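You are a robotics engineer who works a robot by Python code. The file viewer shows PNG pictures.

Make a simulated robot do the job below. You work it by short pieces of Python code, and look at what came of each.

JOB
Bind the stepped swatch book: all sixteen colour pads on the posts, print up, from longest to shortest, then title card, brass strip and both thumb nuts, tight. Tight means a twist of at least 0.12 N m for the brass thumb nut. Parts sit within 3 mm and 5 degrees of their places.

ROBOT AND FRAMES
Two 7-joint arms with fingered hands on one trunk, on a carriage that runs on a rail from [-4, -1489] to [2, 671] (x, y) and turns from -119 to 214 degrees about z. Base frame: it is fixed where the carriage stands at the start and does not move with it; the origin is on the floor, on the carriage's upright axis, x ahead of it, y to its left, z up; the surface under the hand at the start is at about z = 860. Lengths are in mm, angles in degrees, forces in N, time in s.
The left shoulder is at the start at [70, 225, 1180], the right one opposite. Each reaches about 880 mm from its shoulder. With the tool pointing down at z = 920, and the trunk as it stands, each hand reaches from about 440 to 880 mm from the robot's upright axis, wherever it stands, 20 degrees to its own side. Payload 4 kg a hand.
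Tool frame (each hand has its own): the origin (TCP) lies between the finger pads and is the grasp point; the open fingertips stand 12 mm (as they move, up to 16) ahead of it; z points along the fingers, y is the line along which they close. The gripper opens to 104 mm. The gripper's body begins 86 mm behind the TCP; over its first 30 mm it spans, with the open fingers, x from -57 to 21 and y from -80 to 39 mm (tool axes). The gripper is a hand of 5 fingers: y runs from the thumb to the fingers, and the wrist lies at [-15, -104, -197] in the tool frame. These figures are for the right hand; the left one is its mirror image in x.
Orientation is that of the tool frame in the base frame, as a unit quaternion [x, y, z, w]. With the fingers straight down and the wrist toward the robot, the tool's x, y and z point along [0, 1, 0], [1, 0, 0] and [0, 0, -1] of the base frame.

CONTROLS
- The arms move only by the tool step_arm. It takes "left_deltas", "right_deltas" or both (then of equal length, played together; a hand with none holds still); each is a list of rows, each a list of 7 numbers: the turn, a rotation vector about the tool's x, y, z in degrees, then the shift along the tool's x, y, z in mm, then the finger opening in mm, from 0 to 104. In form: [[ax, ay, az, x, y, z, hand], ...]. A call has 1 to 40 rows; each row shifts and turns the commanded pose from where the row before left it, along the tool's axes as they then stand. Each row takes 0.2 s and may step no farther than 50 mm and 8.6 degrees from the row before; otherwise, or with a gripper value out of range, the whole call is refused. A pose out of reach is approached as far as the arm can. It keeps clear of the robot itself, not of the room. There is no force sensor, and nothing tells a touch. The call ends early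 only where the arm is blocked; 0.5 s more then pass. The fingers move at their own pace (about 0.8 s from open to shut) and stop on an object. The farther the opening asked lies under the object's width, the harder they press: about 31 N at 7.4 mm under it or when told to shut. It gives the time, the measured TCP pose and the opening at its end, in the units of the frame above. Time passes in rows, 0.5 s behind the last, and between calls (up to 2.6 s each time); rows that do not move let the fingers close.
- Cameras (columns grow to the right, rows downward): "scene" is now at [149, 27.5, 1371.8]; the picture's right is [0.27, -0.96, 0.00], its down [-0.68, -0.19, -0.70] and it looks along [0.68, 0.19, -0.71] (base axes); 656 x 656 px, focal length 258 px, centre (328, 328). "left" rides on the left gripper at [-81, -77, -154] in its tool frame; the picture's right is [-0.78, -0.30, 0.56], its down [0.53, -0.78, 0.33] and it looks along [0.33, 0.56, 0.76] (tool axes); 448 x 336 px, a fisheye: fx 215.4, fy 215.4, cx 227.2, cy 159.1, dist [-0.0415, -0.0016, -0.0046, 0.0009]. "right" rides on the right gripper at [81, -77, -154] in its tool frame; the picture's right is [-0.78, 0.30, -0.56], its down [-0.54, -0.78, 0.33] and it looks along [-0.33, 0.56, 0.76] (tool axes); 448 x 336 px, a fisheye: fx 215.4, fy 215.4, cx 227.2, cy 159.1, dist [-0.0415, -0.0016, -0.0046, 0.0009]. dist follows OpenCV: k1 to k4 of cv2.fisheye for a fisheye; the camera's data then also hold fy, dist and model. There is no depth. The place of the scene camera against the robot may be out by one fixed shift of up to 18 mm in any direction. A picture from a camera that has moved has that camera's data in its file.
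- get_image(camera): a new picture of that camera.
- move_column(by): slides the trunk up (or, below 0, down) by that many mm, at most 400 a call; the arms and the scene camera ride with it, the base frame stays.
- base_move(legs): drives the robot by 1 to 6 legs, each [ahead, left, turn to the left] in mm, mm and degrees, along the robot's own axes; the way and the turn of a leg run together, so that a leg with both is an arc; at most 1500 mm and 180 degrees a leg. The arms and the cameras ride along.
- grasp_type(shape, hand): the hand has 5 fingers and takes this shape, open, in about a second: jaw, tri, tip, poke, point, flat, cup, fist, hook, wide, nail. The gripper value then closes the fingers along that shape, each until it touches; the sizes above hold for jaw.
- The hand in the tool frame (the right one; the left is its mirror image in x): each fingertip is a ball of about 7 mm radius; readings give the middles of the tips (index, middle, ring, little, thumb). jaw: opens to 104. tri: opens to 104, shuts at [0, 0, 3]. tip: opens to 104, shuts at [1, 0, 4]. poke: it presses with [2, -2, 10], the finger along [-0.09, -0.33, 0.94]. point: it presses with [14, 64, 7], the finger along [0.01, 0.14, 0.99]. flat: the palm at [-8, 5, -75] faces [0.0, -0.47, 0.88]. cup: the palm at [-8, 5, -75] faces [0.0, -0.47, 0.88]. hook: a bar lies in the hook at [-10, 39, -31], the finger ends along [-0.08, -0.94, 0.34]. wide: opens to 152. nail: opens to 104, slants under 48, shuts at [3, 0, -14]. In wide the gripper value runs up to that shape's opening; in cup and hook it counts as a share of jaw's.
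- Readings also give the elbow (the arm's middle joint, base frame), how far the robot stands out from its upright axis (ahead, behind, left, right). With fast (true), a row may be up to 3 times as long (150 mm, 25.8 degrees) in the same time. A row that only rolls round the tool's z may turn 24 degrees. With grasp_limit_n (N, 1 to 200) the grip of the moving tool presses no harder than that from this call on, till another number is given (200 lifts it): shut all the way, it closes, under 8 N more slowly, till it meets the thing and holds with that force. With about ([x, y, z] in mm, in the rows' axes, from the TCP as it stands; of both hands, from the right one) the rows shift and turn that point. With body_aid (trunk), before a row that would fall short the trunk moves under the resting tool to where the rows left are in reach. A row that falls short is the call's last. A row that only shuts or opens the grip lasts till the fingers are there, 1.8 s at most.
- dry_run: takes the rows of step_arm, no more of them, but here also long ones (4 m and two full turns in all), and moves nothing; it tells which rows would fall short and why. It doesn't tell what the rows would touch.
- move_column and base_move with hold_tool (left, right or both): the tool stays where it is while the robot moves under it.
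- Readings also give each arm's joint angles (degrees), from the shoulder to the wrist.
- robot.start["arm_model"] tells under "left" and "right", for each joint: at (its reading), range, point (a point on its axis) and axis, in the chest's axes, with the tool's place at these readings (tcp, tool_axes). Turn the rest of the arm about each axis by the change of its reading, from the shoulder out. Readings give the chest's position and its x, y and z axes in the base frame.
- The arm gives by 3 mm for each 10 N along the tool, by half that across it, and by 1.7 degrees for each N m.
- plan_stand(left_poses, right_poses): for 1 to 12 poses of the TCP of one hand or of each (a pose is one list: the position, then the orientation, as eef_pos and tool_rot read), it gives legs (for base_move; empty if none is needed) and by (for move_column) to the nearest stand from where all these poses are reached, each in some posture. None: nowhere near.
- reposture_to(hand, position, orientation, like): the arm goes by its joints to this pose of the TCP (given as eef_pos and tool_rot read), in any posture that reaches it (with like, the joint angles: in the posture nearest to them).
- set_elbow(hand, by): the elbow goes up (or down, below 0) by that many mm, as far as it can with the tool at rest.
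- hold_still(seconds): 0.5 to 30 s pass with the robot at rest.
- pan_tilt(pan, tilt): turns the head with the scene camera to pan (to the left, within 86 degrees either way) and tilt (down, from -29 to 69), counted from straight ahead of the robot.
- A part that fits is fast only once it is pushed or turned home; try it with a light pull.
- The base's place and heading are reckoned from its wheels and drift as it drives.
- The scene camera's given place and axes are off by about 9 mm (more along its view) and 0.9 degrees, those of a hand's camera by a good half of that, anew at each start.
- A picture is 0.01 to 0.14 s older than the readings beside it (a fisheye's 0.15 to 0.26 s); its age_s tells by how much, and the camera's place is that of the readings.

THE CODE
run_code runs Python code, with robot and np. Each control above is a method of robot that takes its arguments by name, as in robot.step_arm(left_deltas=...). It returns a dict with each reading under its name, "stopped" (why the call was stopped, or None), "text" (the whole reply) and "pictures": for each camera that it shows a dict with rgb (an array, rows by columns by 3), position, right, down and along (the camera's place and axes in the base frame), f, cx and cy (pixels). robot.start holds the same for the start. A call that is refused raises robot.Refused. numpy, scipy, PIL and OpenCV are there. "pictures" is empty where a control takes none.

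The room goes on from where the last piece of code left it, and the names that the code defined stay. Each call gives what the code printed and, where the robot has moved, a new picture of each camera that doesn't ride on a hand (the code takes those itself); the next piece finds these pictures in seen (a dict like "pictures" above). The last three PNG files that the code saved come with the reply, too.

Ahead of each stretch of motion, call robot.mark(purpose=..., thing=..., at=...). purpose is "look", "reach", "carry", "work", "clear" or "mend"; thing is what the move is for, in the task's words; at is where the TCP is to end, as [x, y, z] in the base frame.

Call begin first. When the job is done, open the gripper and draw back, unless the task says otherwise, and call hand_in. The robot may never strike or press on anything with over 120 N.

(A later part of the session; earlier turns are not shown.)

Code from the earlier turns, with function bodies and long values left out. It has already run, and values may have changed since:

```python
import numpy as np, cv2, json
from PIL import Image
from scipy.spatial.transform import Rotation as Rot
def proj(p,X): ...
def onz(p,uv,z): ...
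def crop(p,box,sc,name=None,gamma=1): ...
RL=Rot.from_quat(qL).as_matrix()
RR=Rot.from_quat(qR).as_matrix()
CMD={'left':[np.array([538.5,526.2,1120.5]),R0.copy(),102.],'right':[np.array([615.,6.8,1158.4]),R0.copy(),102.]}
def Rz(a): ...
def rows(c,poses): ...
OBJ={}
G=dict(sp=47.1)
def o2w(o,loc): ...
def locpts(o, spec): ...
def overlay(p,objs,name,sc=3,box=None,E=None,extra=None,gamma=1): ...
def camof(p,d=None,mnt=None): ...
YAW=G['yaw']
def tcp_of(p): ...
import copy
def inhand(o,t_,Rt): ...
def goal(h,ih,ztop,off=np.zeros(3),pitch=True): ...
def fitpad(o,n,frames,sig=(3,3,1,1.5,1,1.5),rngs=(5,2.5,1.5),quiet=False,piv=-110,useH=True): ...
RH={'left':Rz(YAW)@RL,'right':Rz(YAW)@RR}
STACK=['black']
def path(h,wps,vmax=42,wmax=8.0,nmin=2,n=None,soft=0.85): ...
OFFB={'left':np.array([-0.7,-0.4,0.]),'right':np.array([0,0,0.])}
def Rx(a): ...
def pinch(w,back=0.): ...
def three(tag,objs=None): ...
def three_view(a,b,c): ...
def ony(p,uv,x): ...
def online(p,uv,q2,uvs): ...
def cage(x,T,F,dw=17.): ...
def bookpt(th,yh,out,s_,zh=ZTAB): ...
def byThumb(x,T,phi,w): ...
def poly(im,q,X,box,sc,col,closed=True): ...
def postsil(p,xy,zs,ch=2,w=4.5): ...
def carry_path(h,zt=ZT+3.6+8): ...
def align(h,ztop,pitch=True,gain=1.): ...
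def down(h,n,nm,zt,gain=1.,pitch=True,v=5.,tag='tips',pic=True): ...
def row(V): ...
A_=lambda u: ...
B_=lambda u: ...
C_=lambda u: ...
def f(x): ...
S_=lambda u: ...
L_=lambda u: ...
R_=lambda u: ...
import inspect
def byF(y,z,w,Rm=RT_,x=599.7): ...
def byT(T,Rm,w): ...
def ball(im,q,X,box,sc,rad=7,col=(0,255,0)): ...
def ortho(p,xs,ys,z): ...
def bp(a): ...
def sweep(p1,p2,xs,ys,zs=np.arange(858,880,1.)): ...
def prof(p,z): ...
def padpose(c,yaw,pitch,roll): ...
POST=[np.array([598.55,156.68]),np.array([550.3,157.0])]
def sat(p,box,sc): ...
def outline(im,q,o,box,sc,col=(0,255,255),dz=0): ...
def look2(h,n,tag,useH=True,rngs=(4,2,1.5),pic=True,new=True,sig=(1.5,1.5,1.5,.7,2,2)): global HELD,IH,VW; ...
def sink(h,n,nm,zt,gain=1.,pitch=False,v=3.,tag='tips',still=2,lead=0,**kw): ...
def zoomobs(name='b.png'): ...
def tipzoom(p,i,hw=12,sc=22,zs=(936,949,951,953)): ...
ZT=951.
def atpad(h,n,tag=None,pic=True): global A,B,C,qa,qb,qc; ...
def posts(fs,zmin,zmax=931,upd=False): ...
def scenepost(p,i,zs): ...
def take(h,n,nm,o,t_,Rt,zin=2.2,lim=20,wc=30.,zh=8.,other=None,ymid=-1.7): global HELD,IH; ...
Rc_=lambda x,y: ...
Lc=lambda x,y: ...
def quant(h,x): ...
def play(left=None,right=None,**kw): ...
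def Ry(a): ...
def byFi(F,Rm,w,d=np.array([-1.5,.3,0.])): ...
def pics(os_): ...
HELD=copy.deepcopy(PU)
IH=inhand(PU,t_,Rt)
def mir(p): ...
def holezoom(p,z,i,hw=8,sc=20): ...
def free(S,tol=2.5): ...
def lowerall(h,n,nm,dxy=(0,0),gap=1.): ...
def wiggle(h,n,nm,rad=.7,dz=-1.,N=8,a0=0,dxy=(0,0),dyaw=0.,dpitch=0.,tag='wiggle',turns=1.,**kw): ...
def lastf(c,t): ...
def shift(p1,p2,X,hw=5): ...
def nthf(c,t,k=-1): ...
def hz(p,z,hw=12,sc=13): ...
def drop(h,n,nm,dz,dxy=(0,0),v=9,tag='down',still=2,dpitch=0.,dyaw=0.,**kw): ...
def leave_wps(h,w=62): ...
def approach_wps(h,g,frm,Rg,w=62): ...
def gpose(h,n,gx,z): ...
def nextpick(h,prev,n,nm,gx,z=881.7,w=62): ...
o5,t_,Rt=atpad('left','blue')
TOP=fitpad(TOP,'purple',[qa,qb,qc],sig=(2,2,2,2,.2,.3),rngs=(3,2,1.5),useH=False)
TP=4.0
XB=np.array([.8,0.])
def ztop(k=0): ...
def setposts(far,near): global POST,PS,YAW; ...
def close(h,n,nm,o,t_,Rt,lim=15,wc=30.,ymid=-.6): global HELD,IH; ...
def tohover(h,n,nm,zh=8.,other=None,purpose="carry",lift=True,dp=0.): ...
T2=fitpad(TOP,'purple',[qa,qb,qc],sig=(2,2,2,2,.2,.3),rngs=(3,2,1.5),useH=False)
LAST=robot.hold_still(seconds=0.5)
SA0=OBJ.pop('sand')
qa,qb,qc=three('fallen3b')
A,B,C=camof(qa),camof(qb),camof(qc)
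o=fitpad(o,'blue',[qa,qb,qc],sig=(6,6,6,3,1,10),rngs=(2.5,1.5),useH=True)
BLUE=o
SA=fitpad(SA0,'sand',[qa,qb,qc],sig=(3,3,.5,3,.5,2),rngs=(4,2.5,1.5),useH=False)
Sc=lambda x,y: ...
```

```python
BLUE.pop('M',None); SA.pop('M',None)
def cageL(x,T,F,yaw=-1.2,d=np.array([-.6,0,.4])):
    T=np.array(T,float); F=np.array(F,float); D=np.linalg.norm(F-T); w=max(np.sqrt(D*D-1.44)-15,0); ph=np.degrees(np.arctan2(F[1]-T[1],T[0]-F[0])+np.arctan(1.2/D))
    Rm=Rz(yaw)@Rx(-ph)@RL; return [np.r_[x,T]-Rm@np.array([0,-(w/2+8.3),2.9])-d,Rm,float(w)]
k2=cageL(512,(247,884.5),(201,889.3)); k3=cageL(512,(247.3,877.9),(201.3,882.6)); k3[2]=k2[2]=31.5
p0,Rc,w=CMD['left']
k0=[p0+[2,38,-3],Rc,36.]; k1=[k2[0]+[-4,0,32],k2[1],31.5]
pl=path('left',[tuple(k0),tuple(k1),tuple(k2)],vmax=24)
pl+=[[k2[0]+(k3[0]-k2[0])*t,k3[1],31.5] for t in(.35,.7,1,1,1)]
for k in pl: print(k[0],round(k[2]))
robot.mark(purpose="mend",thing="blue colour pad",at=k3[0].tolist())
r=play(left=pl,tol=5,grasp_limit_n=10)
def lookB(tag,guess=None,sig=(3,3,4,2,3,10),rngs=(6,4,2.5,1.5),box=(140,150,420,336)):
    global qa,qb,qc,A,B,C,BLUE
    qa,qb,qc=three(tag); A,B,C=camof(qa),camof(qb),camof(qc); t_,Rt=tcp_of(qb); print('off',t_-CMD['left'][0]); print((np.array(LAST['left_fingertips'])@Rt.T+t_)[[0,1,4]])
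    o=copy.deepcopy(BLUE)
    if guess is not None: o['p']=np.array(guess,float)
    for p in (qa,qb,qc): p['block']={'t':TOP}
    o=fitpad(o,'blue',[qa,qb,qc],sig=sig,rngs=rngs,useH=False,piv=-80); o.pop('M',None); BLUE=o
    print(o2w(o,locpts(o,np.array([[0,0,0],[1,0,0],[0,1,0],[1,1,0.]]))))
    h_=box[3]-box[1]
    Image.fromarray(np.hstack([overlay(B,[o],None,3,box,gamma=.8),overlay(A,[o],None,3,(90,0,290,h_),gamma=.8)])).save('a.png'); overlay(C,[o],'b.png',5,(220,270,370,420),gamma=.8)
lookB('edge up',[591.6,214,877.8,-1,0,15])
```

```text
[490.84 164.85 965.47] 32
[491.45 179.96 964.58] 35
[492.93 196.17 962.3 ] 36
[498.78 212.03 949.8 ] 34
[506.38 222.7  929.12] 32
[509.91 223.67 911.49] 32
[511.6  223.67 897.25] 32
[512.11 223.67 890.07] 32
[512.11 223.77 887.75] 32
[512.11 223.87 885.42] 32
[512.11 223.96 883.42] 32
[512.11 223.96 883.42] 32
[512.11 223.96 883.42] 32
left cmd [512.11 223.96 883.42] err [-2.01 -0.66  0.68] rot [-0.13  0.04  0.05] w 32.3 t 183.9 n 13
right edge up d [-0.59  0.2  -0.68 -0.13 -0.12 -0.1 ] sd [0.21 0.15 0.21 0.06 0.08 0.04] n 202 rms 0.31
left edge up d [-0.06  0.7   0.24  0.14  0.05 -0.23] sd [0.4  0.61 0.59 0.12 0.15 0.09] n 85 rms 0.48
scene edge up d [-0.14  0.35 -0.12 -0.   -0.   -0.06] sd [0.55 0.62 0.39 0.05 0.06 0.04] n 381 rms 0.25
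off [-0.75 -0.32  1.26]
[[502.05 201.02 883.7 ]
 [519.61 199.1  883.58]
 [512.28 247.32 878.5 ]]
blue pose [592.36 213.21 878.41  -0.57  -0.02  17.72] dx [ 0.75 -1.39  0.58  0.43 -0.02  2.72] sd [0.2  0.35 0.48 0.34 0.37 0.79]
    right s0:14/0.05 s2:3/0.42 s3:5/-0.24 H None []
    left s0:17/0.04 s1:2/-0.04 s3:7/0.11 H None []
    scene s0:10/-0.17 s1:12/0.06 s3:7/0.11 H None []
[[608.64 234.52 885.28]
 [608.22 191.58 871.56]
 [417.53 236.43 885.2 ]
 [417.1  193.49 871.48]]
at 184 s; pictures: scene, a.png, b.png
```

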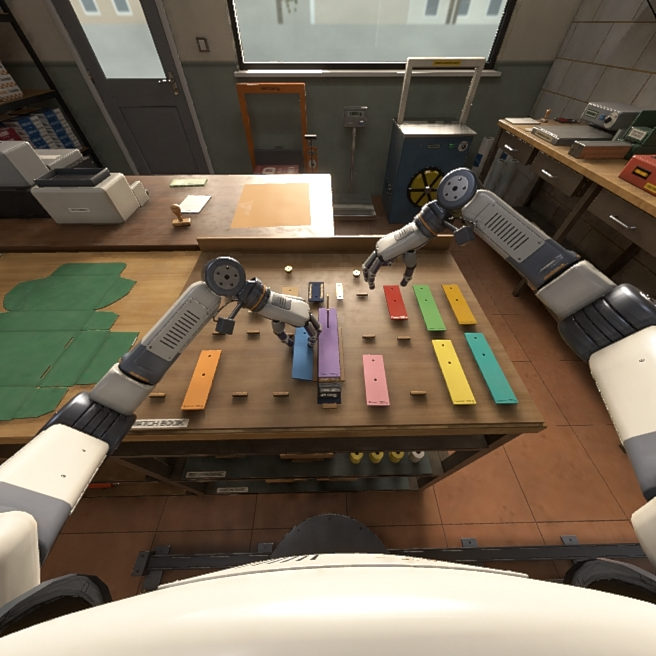

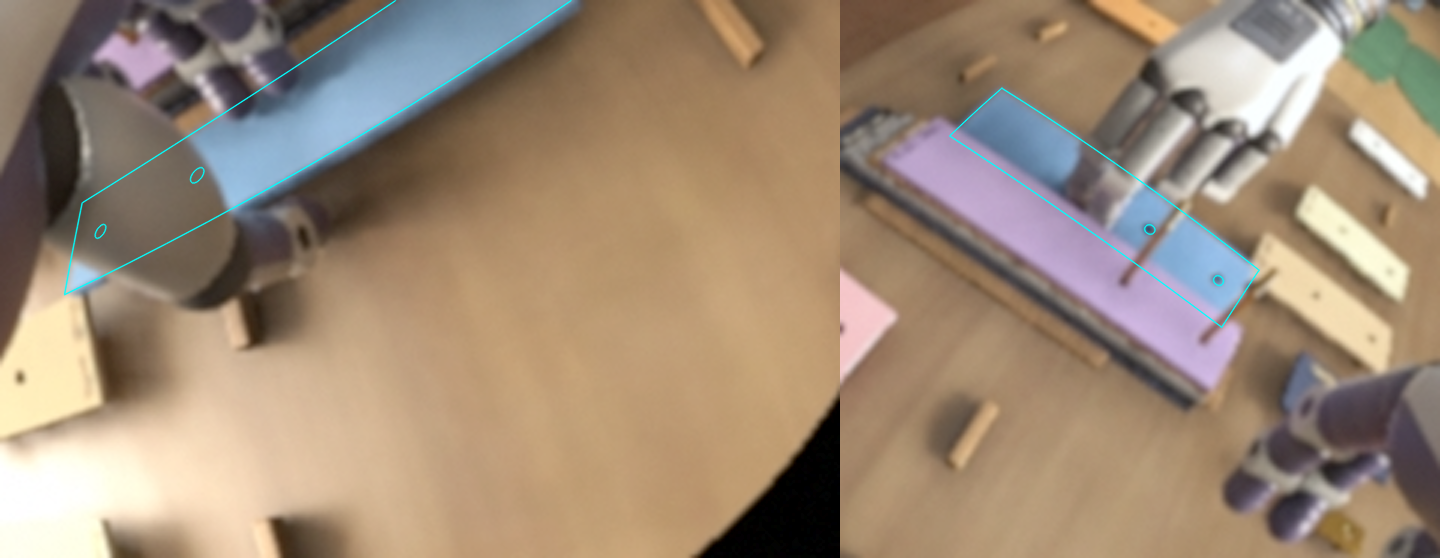

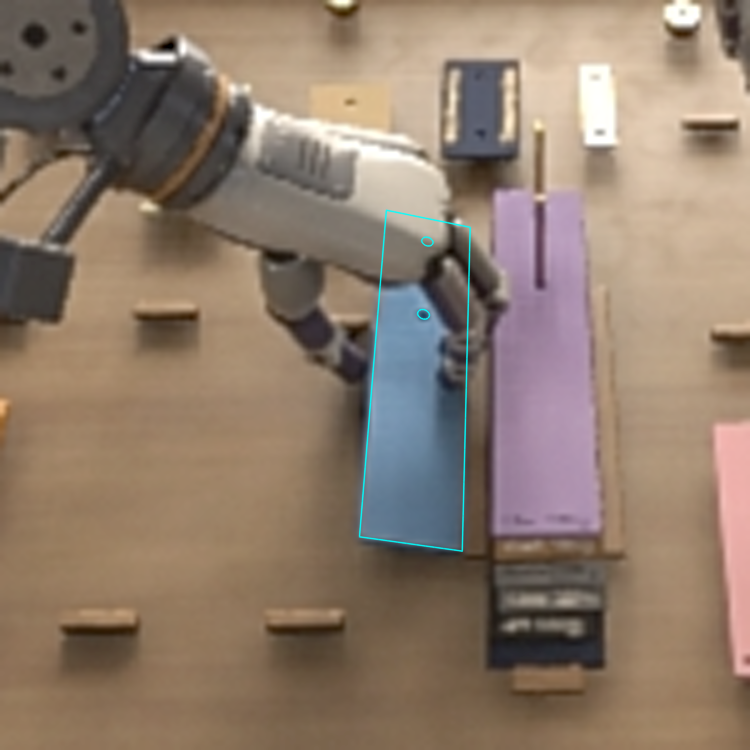

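```python
import inspect
lookB('bb0')
print(BLUE['p'], LAST['left_fingertips'], LAST.keys())
Image.fromarray(np.hstack([crop(qb,(0,0,448,336),2),crop(qa,(0,0,448,336),2)])).save('c.png')
```

```text
right bb0 d [-0.6   0.21 -0.66 -0.13 -0.13 -0.1 ] sd [0.21 0.15 0.21 0.06 0.08 0.04] n 203 rms 0.31
left bb0 d [-0.1   0.71  0.25  0.14  0.05 -0.21] sd [0.4  0.61 0.59 0.12 0.15 0.09] n 85 rms 0.47
scene bb0 d [-0.15  0.35 -0.13 -0.   -0.   -0.06] sd [0.55 0.62 0.39 0.05 0.06 0.04] n 382 rms 0.25
off [-0.79 -0.31  1.26]
[[502.02 201.03 883.7 ]
 [519.58 199.12 883.58]
 [512.23 247.33 878.51]]
blue pose [592.31 213.28 878.53  -0.54  -0.08  17.79] dx [-0.04  0.03  0.05  0.03 -0.06  0.07] sd [0.2  0.34 0.43 0.32 0.32 0.72]
    right s0:17/0.05 s2:4/0.38 s3:5/-0.24 H None []
    left s0:17/0.04 s1:3/-0.04 s3:7/0.07 H None []
    scene s0:10/-0.22 s1:12/0.06 s3:7/0.15 H None []
[[608.58 234.59 885.44]
 [608.19 191.67 871.67]
 [417.47 236.4  885.18]
 [417.08 193.48 871.41]]
[592.31 213.28 878.53  -0.54  -0.08  17.79] [[-8.8, 22.5, 3.9], [8.8, 24.0, 4.2], [24.9, -7.5, -55.0], [35.4, -9.0, -62.5], [0.4, -24.3, 3.1]] dict_keys(['stopped', 'text', 'clock', 'left_eef_pos', 'left_tool_rot', 'left_width', 'left_shape', 'left_fingertips', 'left_joint angles', 'left_elbow', 'right_eef_pos', 'right_tool_rot', 'right_width', 'right_shape', 'right_fingertips', 'right_joint angles', 'right_elbow', "left joints allow a turn about the tool's z of", 'trunk travel left (down, up)', 'robot x, y, heading', 'stands out', 'chest position', 'chest axes', 'head pan, tilt', 'pictures'])
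at 184 s; pictures: a.png, b.png, c.png
```

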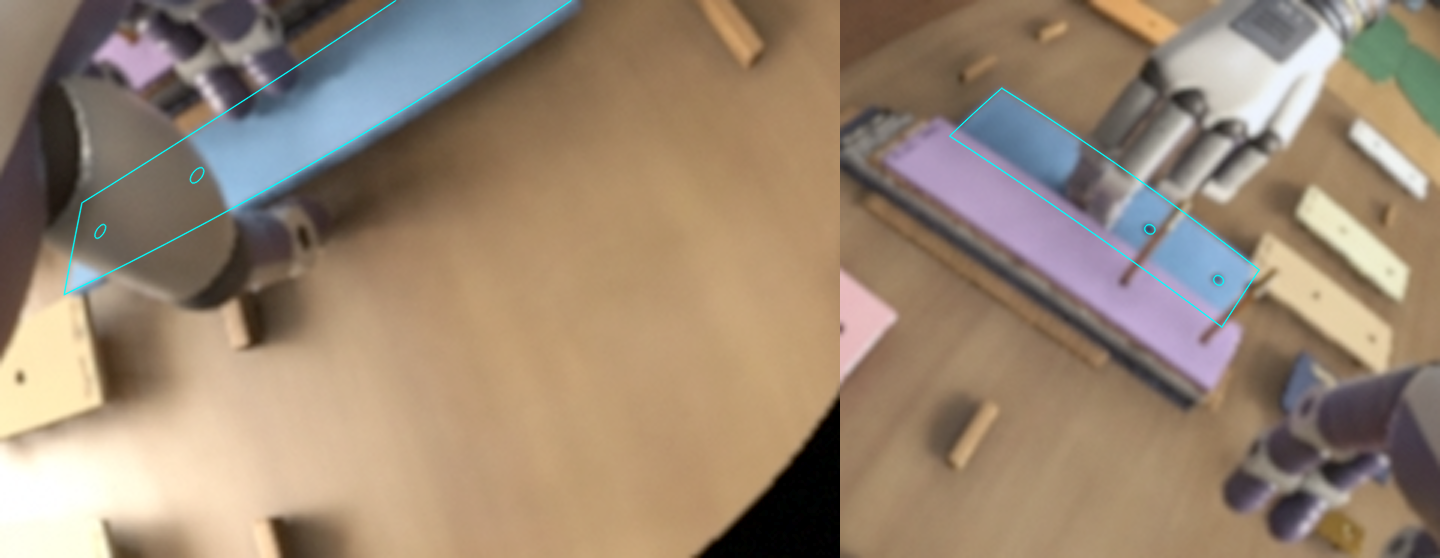

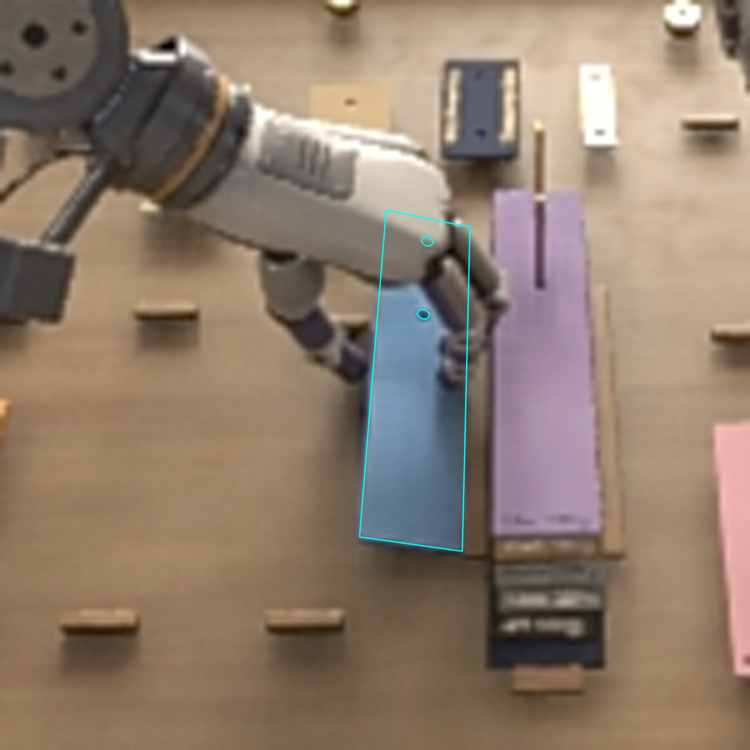

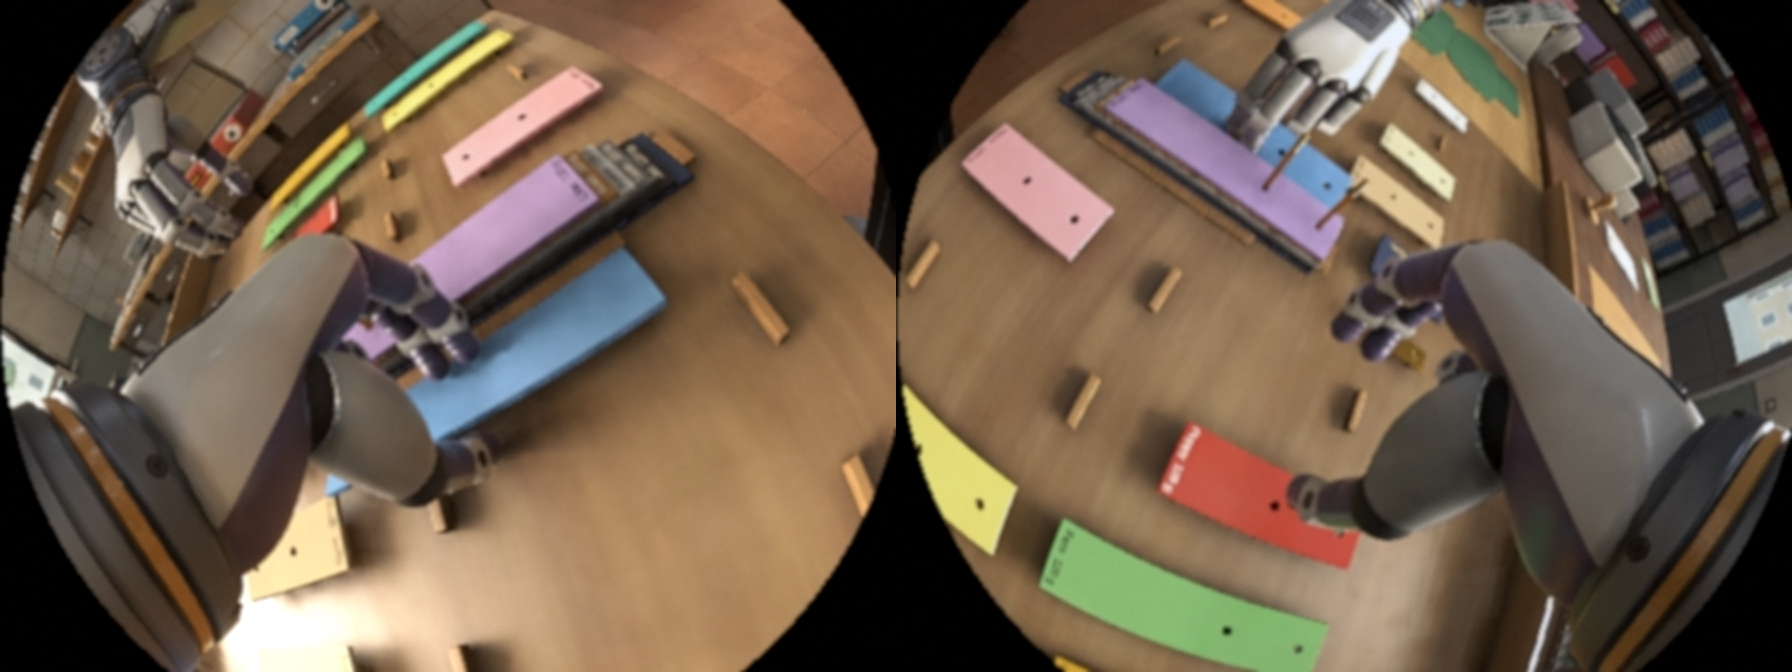

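```python
wps=[cageL(512,(242.3,878.3),(199.5,885.0)),cageL(512,(239.5,880.0),(194,893)),cageL(512,(236,883.3),(190,901))]
for w_ in wps: print(w_[0],w_[2],np.degrees(np.arctan2(w_[1][1,2],-w_[1][2,2])))
robot.mark(purpose='mend',thing='blue colour pad',at=wps[-1][0].tolist())
P=path('left',wps,vmax=3.0,wmax=2.5)
print(len(P))
play(left=P+[P[-1]],grasp_limit_n=10)
lookB('bb1',guess=[592.3,211.5,880.5,-.5,0,28])
```

```text
[512.15 220.75 884.84] 28.30461869131284 -10.481434392246673
[512.13 217.04 889.68] 32.30549650939096 -17.394455499279246
[512.13 213.6  895.29] 34.27321787746363 -22.436115777880055
10
left cmd [512.13 213.6  895.29] err [-1.93 -0.6  -0.69] rot [ 0.07 -0.07  0.28] w 35.1 t 186.4 n 11
right bb1 d [-0.49  0.18 -0.82 -0.12 -0.11 -0.1 ] sd [0.21 0.15 0.21 0.06 0.08 0.04] n 203 rms 0.31
left bb1 d [-0.2   0.63  0.32  0.13  0.1  -0.22] sd [0.42 0.69 0.57 0.12 0.16 0.1 ] n 80 rms 0.54
scene bb1 d [-0.07  0.29 -0.07  0.01  0.   -0.07] sd [0.55 0.62 0.39 0.05 0.06 0.04] n 376 rms 0.25
off [-1.04 -0.25 -0.79]
[[501.81 189.71 899.89]
 [519.29 188.74 900.25]
 [512.15 235.8  882.86]]
blue pose [592.67 204.36 877.84  -3.62  -0.06   5.32] dx [  0.53  -2.8   -2.75  -3.12  -0.06 -22.68] sd [0.21 0.37 0.59 0.35 0.38 1.35]
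    right s2:1/1.23 s3:2/0.81 H None []
    left s0:2/0.48 s1:21/0.00 s3:7/-0.01 H None []
    scene s0:18/0.24 s1:14/0.63 s3:4/-0.57 H None []
[[610.13 225.74 879.94]
 [607.3  180.95 875.76]
 [419.38 237.79 879.73]
 [416.56 193.   875.55]]
at 186 s; pictures: scene, a.png, b.png
```

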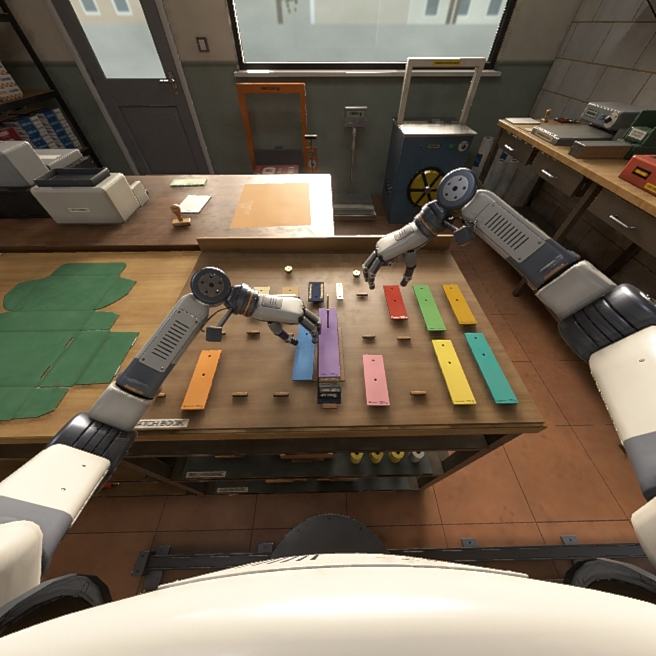

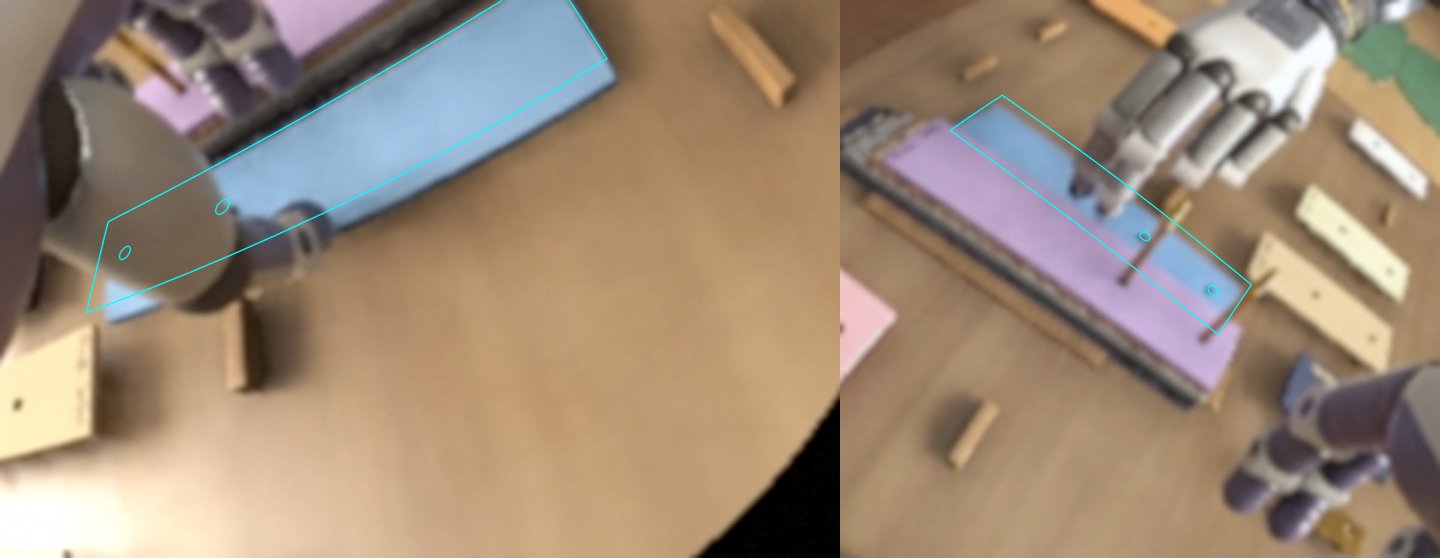

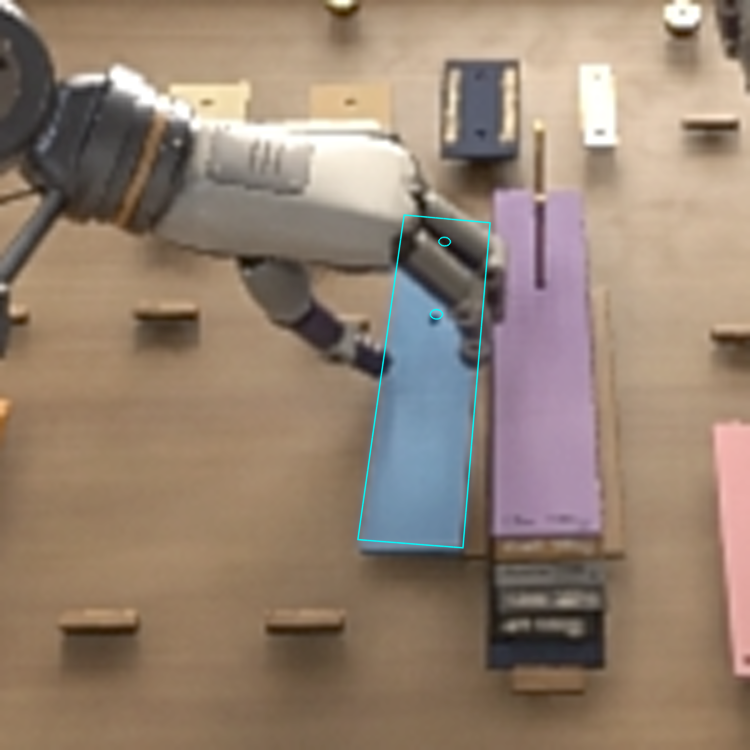

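```python
lookB('bb2',guess=[592.3,210.5,872,-1.5,0,0],rngs=(6,4,2.5,1.5))
Image.fromarray(np.hstack([crop(qb,(140,120,420,336),4,gamma=.8)])).save('c.png')
```

```text
right bb2 d [-0.5   0.2  -0.8  -0.12 -0.12 -0.1 ] sd [0.21 0.15 0.21 0.06 0.08 0.04] n 204 rms 0.31
left bb2 d [-0.29  0.64  0.38  0.15  0.1  -0.19] sd [0.41 0.68 0.56 0.12 0.16 0.1 ] n 80 rms 0.48
scene bb2 d [-0.09  0.29 -0.08  0.01 -0.   -0.07] sd [0.55 0.62 0.39 0.05 0.06 0.04] n 377 rms 0.25
off [-1.13 -0.24 -0.73]
[[501.73 189.71 899.94]
 [519.22 188.76 900.3 ]
 [512.05 235.82 882.94]]
blue pose [592.32 205.71 874.64  -3.28  -0.17  -4.99] dx [ 0.12 -2.3   2.41 -1.78 -0.17 -4.99] sd [0.19 0.25 0.18 0.19 0.18 0.55]
    right s0:22/0.01 s2:4/0.52 s3:5/0.17 H None []
    left s0:14/0.10 s1:21/-0.03 s2:1/0.75 s3:7/0.03 H None []
    scene s0:19/-0.01 s1:15/0.45 s3:7/0.08 H None []
[[609.66 227.21 872.73]
 [607.08 182.38 876.65]
 [418.85 238.16 872.18]
 [416.27 193.33 876.09]]
at 186 s; pictures: a.png, b.png, c.png
```

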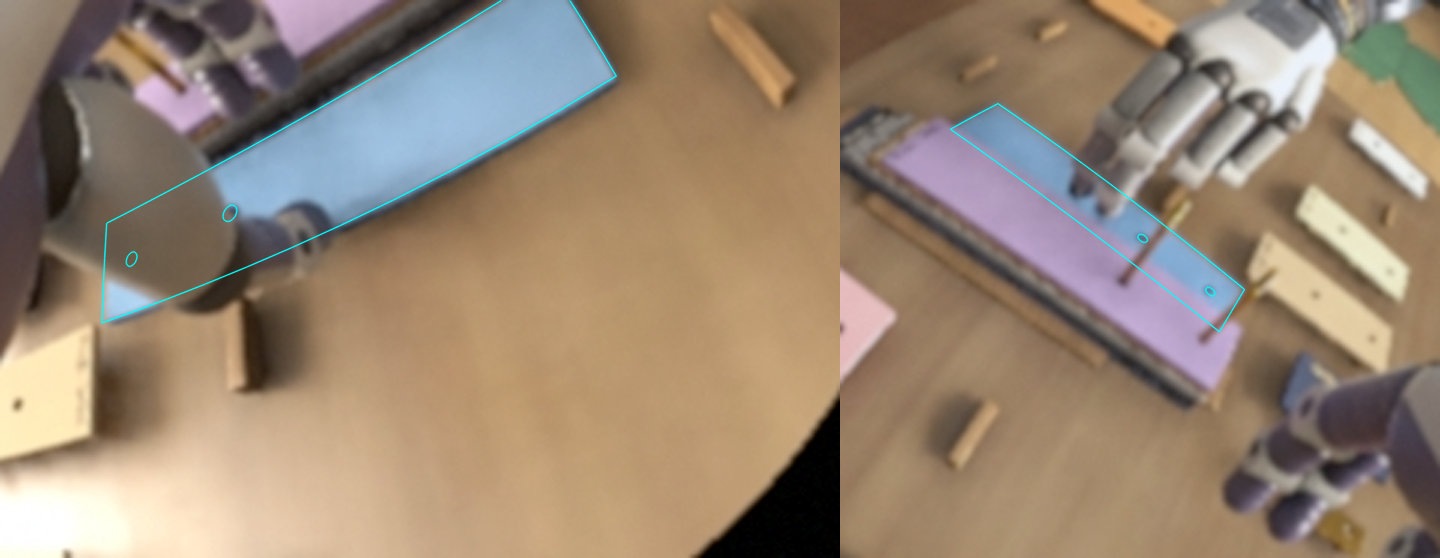

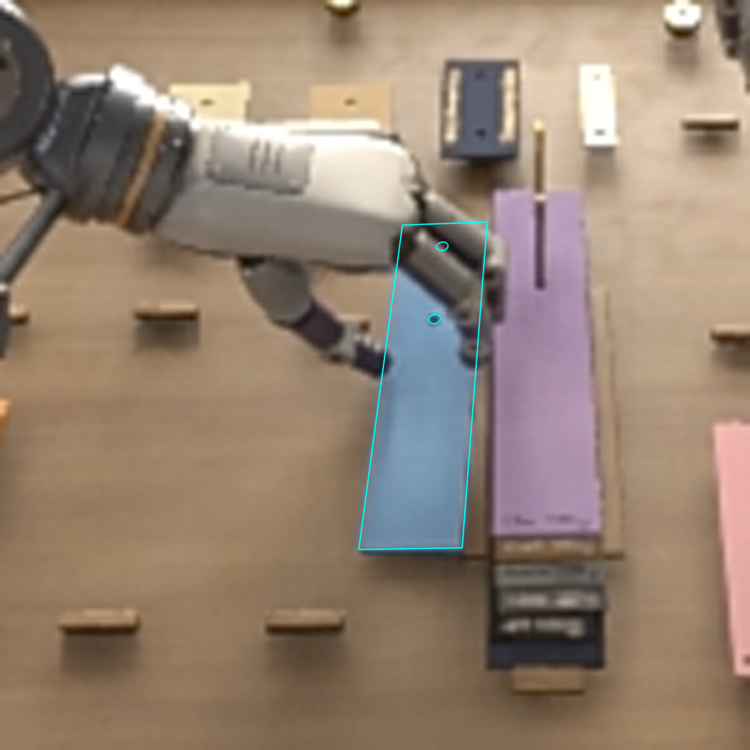

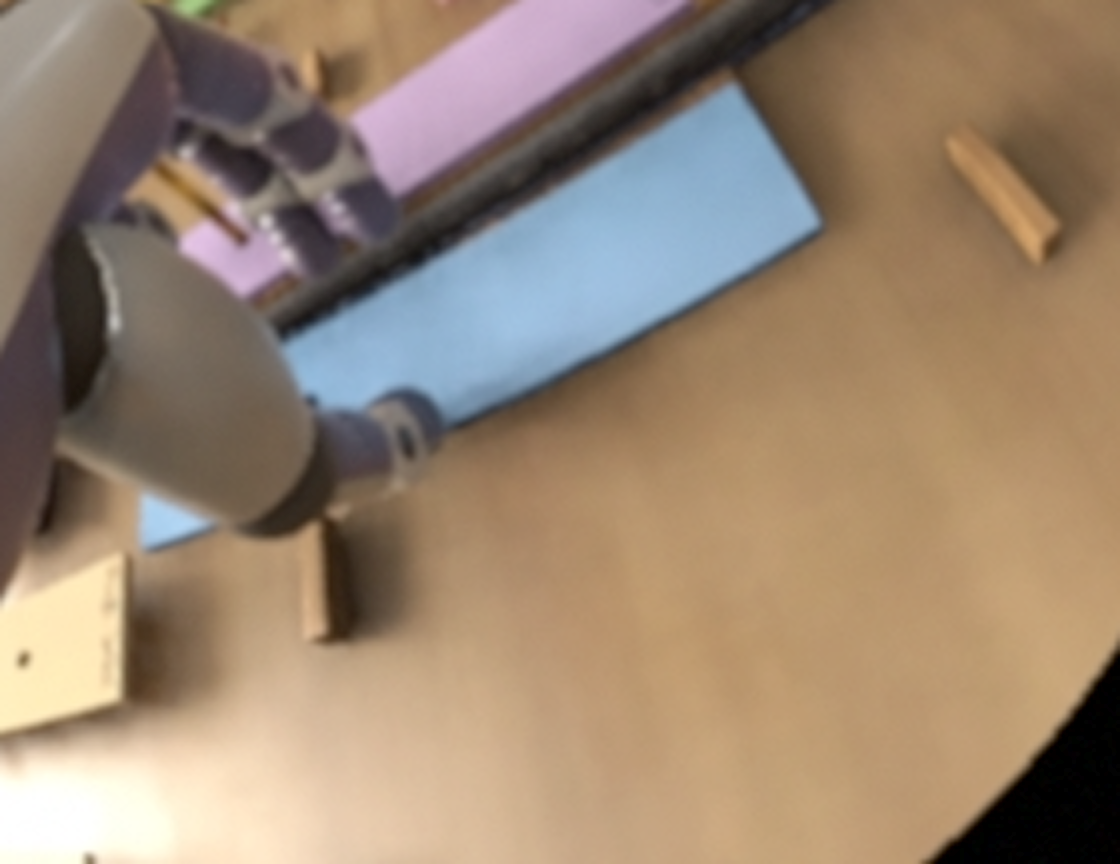

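```python
im=crop(C,(270,318,325,358),18,gamma=.7).copy()
for y in range(180,310,10):
    for z in range(870,960,10):
        u=(proj(C,np.array([512.,y,z]))-[270,318]+.5)*18-.5
        cv2.circle(im,tuple(np.round(u).astype(int).tolist()),3 if (y%50 or z%50) else 6,(0,255,0) if z!=900 else (255,0,0),-1)
Image.fromarray(im).save('a.png')
print(C['position'])
im=crop(C,(300,305,355,395),10,gamma=.7).copy()
for X in [(563,190,872),(563,182,872),(414,190,872),(414,182,872),(563,131,872),(563,123,872),(414,131,872),(414,123,872)]:
    u=(proj(C,np.array(X,float))-[300,305]+.5)*10-.5; cv2.circle(im,tuple(np.round(u).astype(int).tolist()),2,(0,255,0),-1)
Image.fromarray(im).save('b.png')
print(RL,RH,RR)
```

```text
[ 142.95  167.79 1370.56]
[[ 1.  0.  0.]
 [ 0. -1.  0.]
 [ 0.  0. -1.]] {'left': array([[ 1.  , -0.01,  0.  ],
       [-0.01, -1.  ,  0.  ],
       [ 0.  ,  0.  , -1.  ]]), 'right': array([[-1.  ,  0.01,  0.  ],
       [ 0.01,  1.  ,  0.  ],
       [ 0.  ,  0.  , -1.  ]])} [[-1.  0.  0.]
 [ 0.  1.  0.]
 [ 0.  0. -1.]]
at 186 s; pictures: a.png, b.png
```

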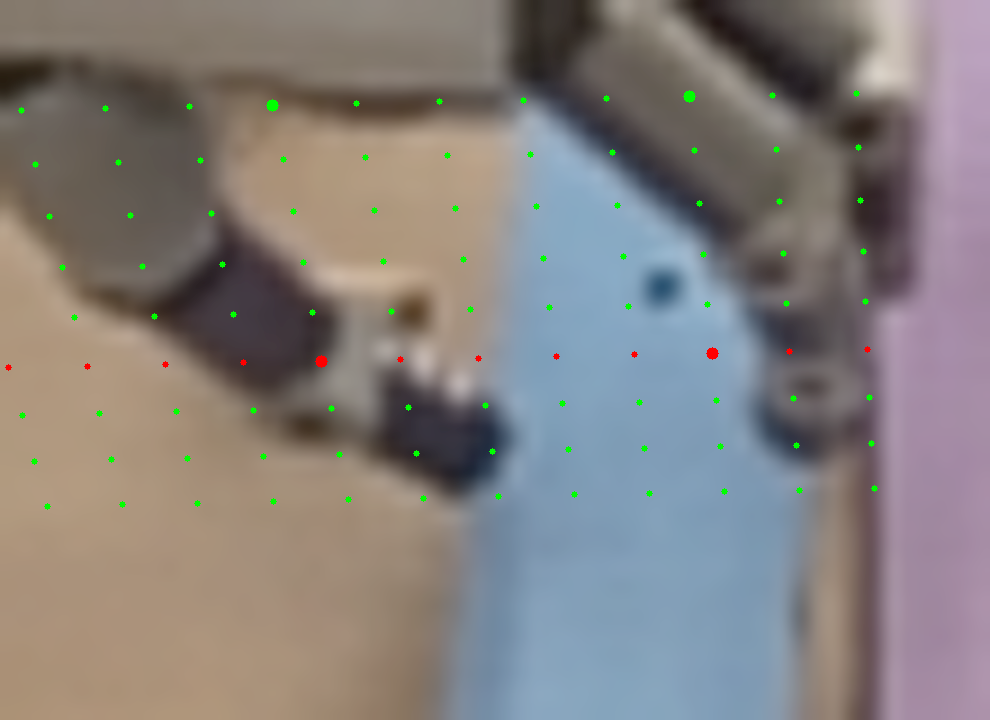

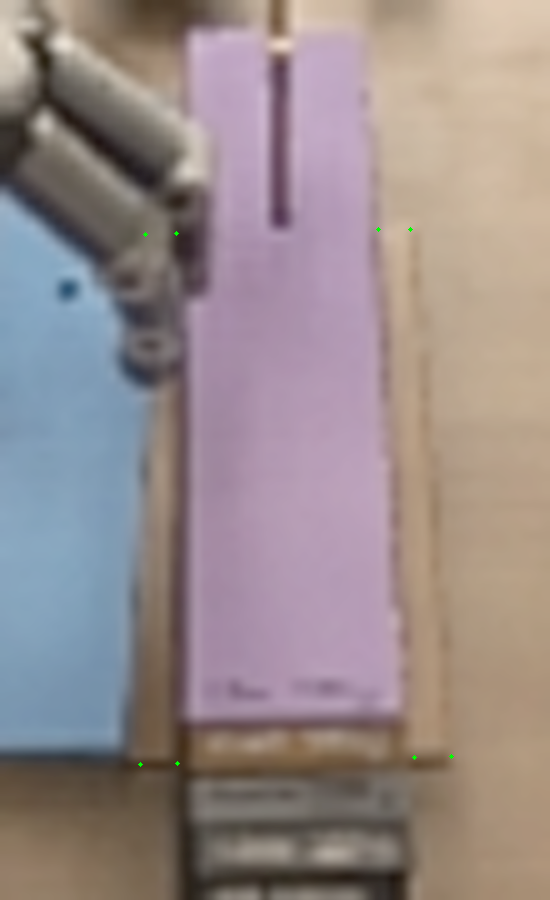

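```python
Rp=Rx(-27)@RH['right']
def pressR(ix): return [np.array(ix,float)-Rp@np.array([8.8,7.0,4.0])-np.array([-1.5,.6,.3]),Rp,0.0]
e=pressR((594,204.5,884.0)); print(e[0])
wr=[[np.array([634,110,982.]),Rx(-12)@RH['right'],25.],[np.array([630,196,962.]),Rx(-24)@RH['right'],0.],[e[0]+[5,2,25],Rp,0.],e]
wl=[cageL(495,(246,890),(204,914),yaw=-2),cageL(455,(252,879),(214.5,910.5),yaw=-3)]
print([ (w_[0],w_[2]) for w_ in wl])
PR=path('right',wr,vmax=32,wmax=7); PL=path('left',wl,vmax=14,wmax=4,n=9)
print(len(PR),len(PL))
n=max(len(PR),len(PL)); PL2=PL+[PL[-1]]*(n-len(PL))
r=robot.dry_run(left_deltas=rows(CMD['left'],PL2),right_deltas=rows(CMD['right'],PR)); print(r['text'][:900])
```

```text
[604.26 199.43 890.47]
[(array([494.91, 226.14, 905.01]), 33.358660031063714), (array([454.71, 234.99, 897.5 ]), 33.959779411267775)]
13 9
every row is in reach
left fingertips at the last pose, as now bent (base frame): [[443.0, 214.0, 910.0], [461.0, 213.0, 910.0], [481.0, 274.0, 934.0], [492.0, 280.0, 938.0], [454.0, 251.0, 878.0]]
right fingertips at the last pose, as now bent (base frame): [[596.0, 232.0, 870.0], [614.0, 232.0, 870.0], [630.0, 219.0, 944.0], [641.0, 221.0, 950.0], [604.0, 164.0, 906.0]]
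at 186 s; pictures: scene
```

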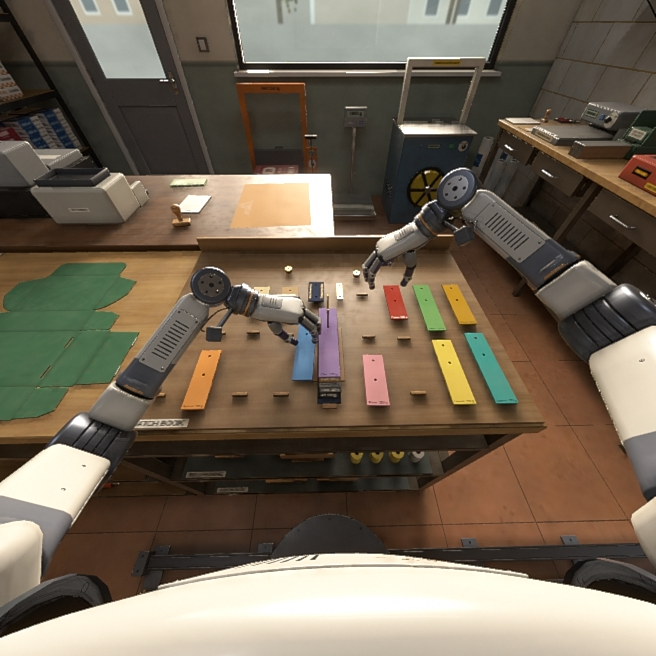

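```python
robot.mark(purpose='mend',thing='blue colour pad',at=e[0].tolist())
play(left=PL,right=PR+[PR[-1]]*1,grasp_limit_n=10)
lookB('bb3',box=(120,120,420,336))
t_,Rt=tcp_of(qa); print('right off',t_-CMD['right'][0]); print(np.array(LAST['right_fingertips'])@Rt.T+t_)
Image.fromarray(np.hstack([crop(qb,(0,0,448,336),2),crop(qa,(0,0,448,336),2)])).save('c.png')
```

```text
left cmd [454.71 234.99 897.5 ] err [ 0.69 -0.59 -0.2 ] rot [-0.04  0.14  0.13] w 35.1 t 189.7 n 14
right cmd [604.26 199.43 890.47] err [ 0.44 -1.43  0.33] rot [ 0.18 -0.2  -0.19] w 0.0 t 189.7 n 14
right bb3 d [-0.55  1.48 -0.84 -0.2  -0.12 -0.1 ] sd [0.28 0.26 0.3  0.07 0.13 0.07] n 88 rms 0.4
left bb3 d [-0.5   0.03  0.08  0.02  0.01  0.01] sd [0.53 1.   0.98 0.19 0.2  0.12] n 27 rms 0.44
scene bb3 d [-0.3   0.16  0.09  0.01  0.01 -0.05] sd [0.57 0.64 0.5  0.05 0.06 0.04] n 260 rms 0.34
off [-1.84  0.31 -1.91]
[[443.12 215.02 908.55]
 [460.58 213.7  909.  ]
 [454.23 252.66 877.22]]
blue pose [591.74 205.73 873.91  -3.38   0.    -4.83] dx [-0.57  0.14 -0.5  -0.09  0.17  0.16] sd [0.4  0.08 0.23 0.09 0.23 0.61]
    right s0:23/-0.00 s1:31/-0.02 s3:1/0.27 H None []
    left s0:14/0.03 s1:13/-0.00 s2:1/0.74 s3:7/-0.23 H None []
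    scene s0:17/-0.05 s1:20/0.23 s3:7/0.42 H None []
[[609.11 227.2  872.01]
 [606.47 182.36 875.8 ]
 [418.32 238.46 872.01]
 [415.68 193.62 875.81]]
right off [-0.61 -0.62 -0.79]
[[594.9  199.96 884.46]
 [613.79 199.89 885.89]
 [628.05 220.25 948.3 ]
 [639.34 222.97 952.55]
 [603.91 194.47 889.32]]
at 190 s; pictures: scene, a.png, b.png, c.png
```

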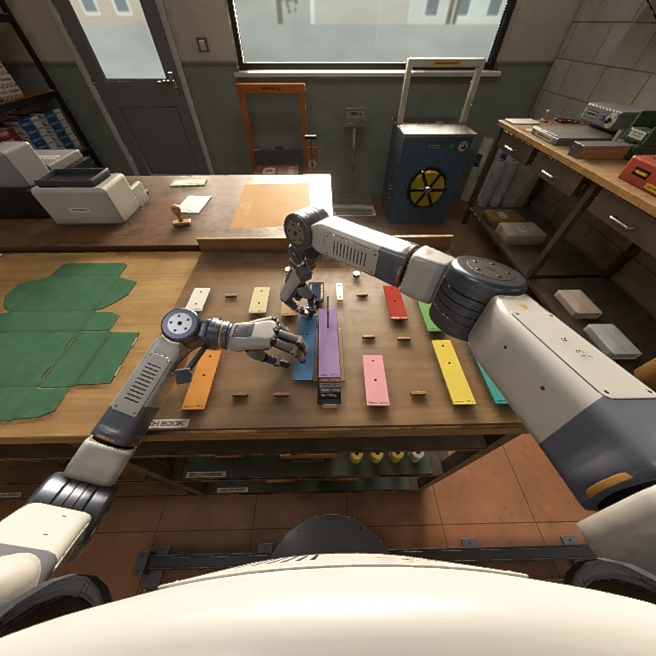

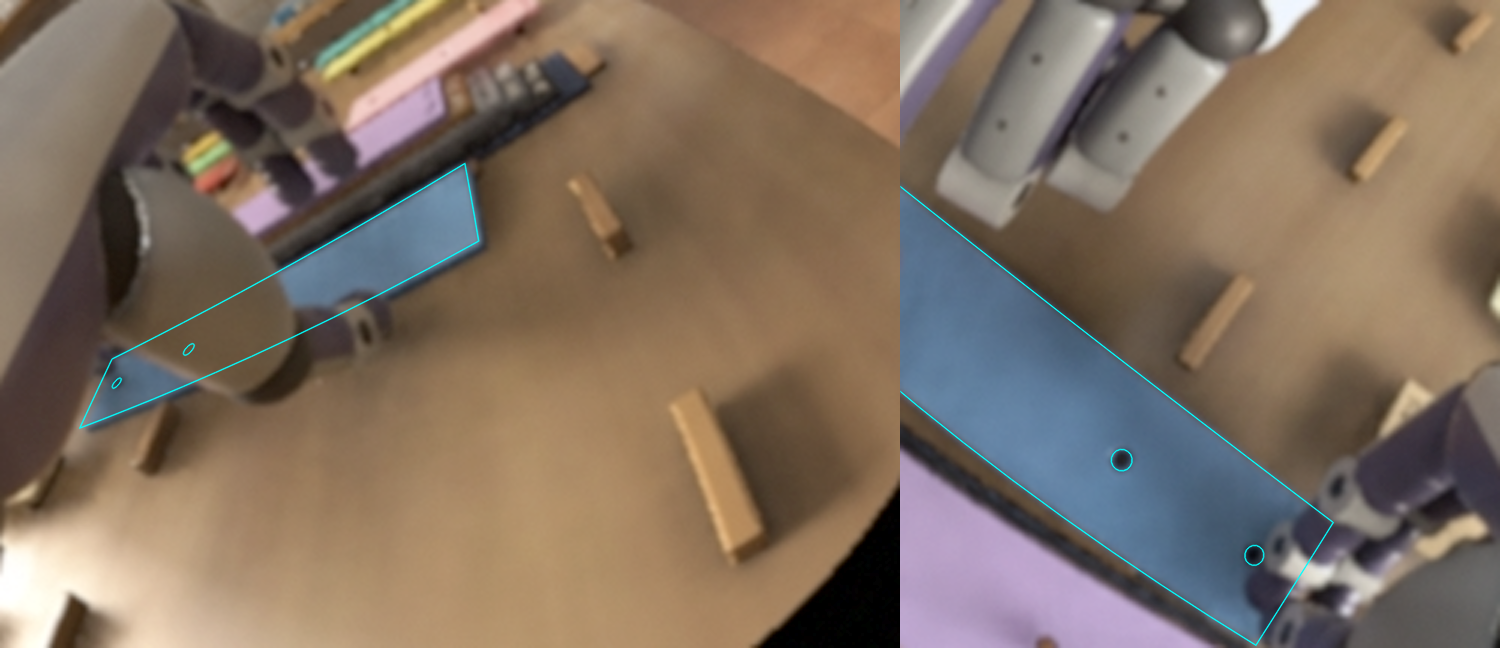

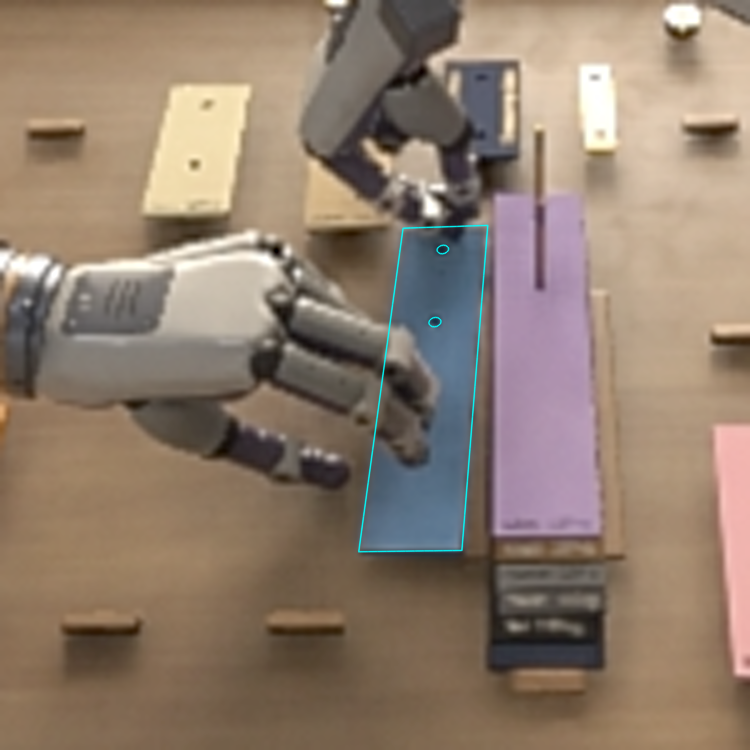

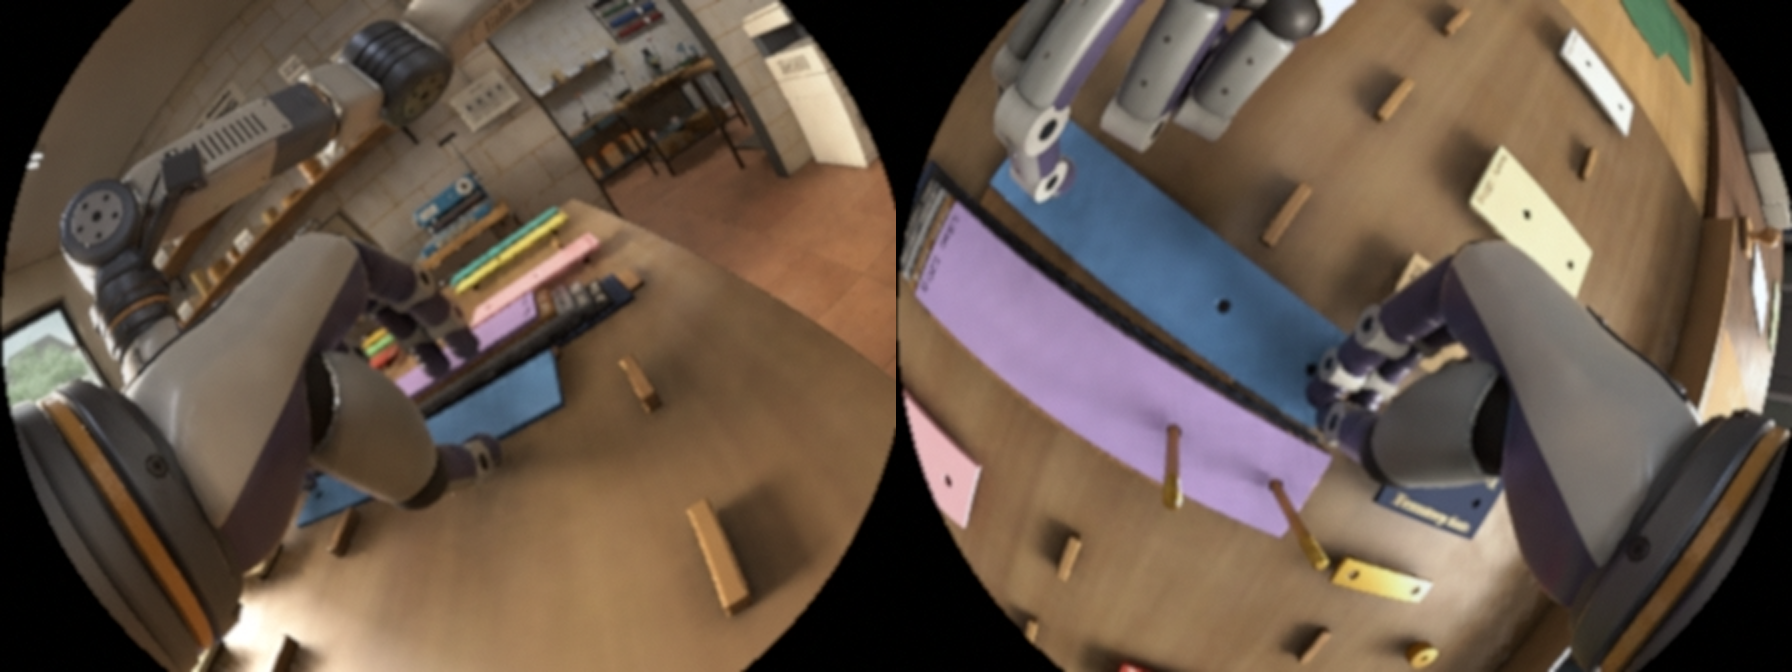

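```python
p0=CMD['right'][0].copy()
robot.mark(purpose='mend',thing='blue colour pad',at=(p0+[0,0,-4.8]).tolist())
P=[[p0+[0,0,-d_],Rp,0.] for d_ in (2.0,3.3,4.2,4.8,4.8)]
play(right=P)
lookB('bb4',guess=[591.7,205.7,873.3,-3.4,5,0],box=(120,120,420,336))
t_,Rt=tcp_of(qa); print('right off',t_-CMD['right'][0]); print(np.array(LAST['right_fingertips'])@Rt.T+t_)
```

```text
right cmd [604.26 199.43 885.67] err [0.14 0.77 0.13] rot [ 0.18 -0.2  -0.19] w 0.0 t 190.8 n 5
right bb4 d [-0.2   0.18 -1.76 -0.26 -0.08 -0.06] sd [0.28 0.24 0.29 0.07 0.13 0.07] n 89 rms 0.42
left bb4 d [-0.42  0.02  0.07  0.02  0.01  0.02] sd [0.53 1.   0.98 0.19 0.2  0.12] n 27 rms 0.46
scene bb4 d [-0.41  0.55  0.11 -0.02 -0.   -0.05] sd [0.59 0.66 0.5  0.05 0.06 0.04] n 251 rms 0.38
off [-1.96  0.21 -1.83]
[[443.01 214.92 908.62]
 [460.46 213.6  909.08]
 [454.12 252.56 877.3 ]]
blue pose [591.77 206.13 873.57  -2.3    4.37   0.31] dx [-0.08 -1.1  -0.61  1.1  -0.63  0.31] sd [0.37 0.08 0.3  0.09 0.26 0.54]
    right s0:21/-0.13 s1:31/-0.10 s3:2/0.18 H None []
    left s0:12/-0.09 s1:12/0.03 s3:7/-0.35 H None []
    scene s0:17/-0.07 s1:22/-0.01 s3:7/0.30 H None []
[[608.7  228.01 872.46]
 [606.87 182.97 872.22]
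 [418.28 235.65 887.04]
 [416.46 190.61 886.79]]
right off [-0.55  0.33 -0.32]
[[595.83 200.15 881.75]
 [613.84 200.84 881.56]
 [628.58 225.   946.41]
 [640.56 226.87 952.12]
 [603.97 195.42 884.98]]
at 191 s; pictures: scene, a.png, b.png
```

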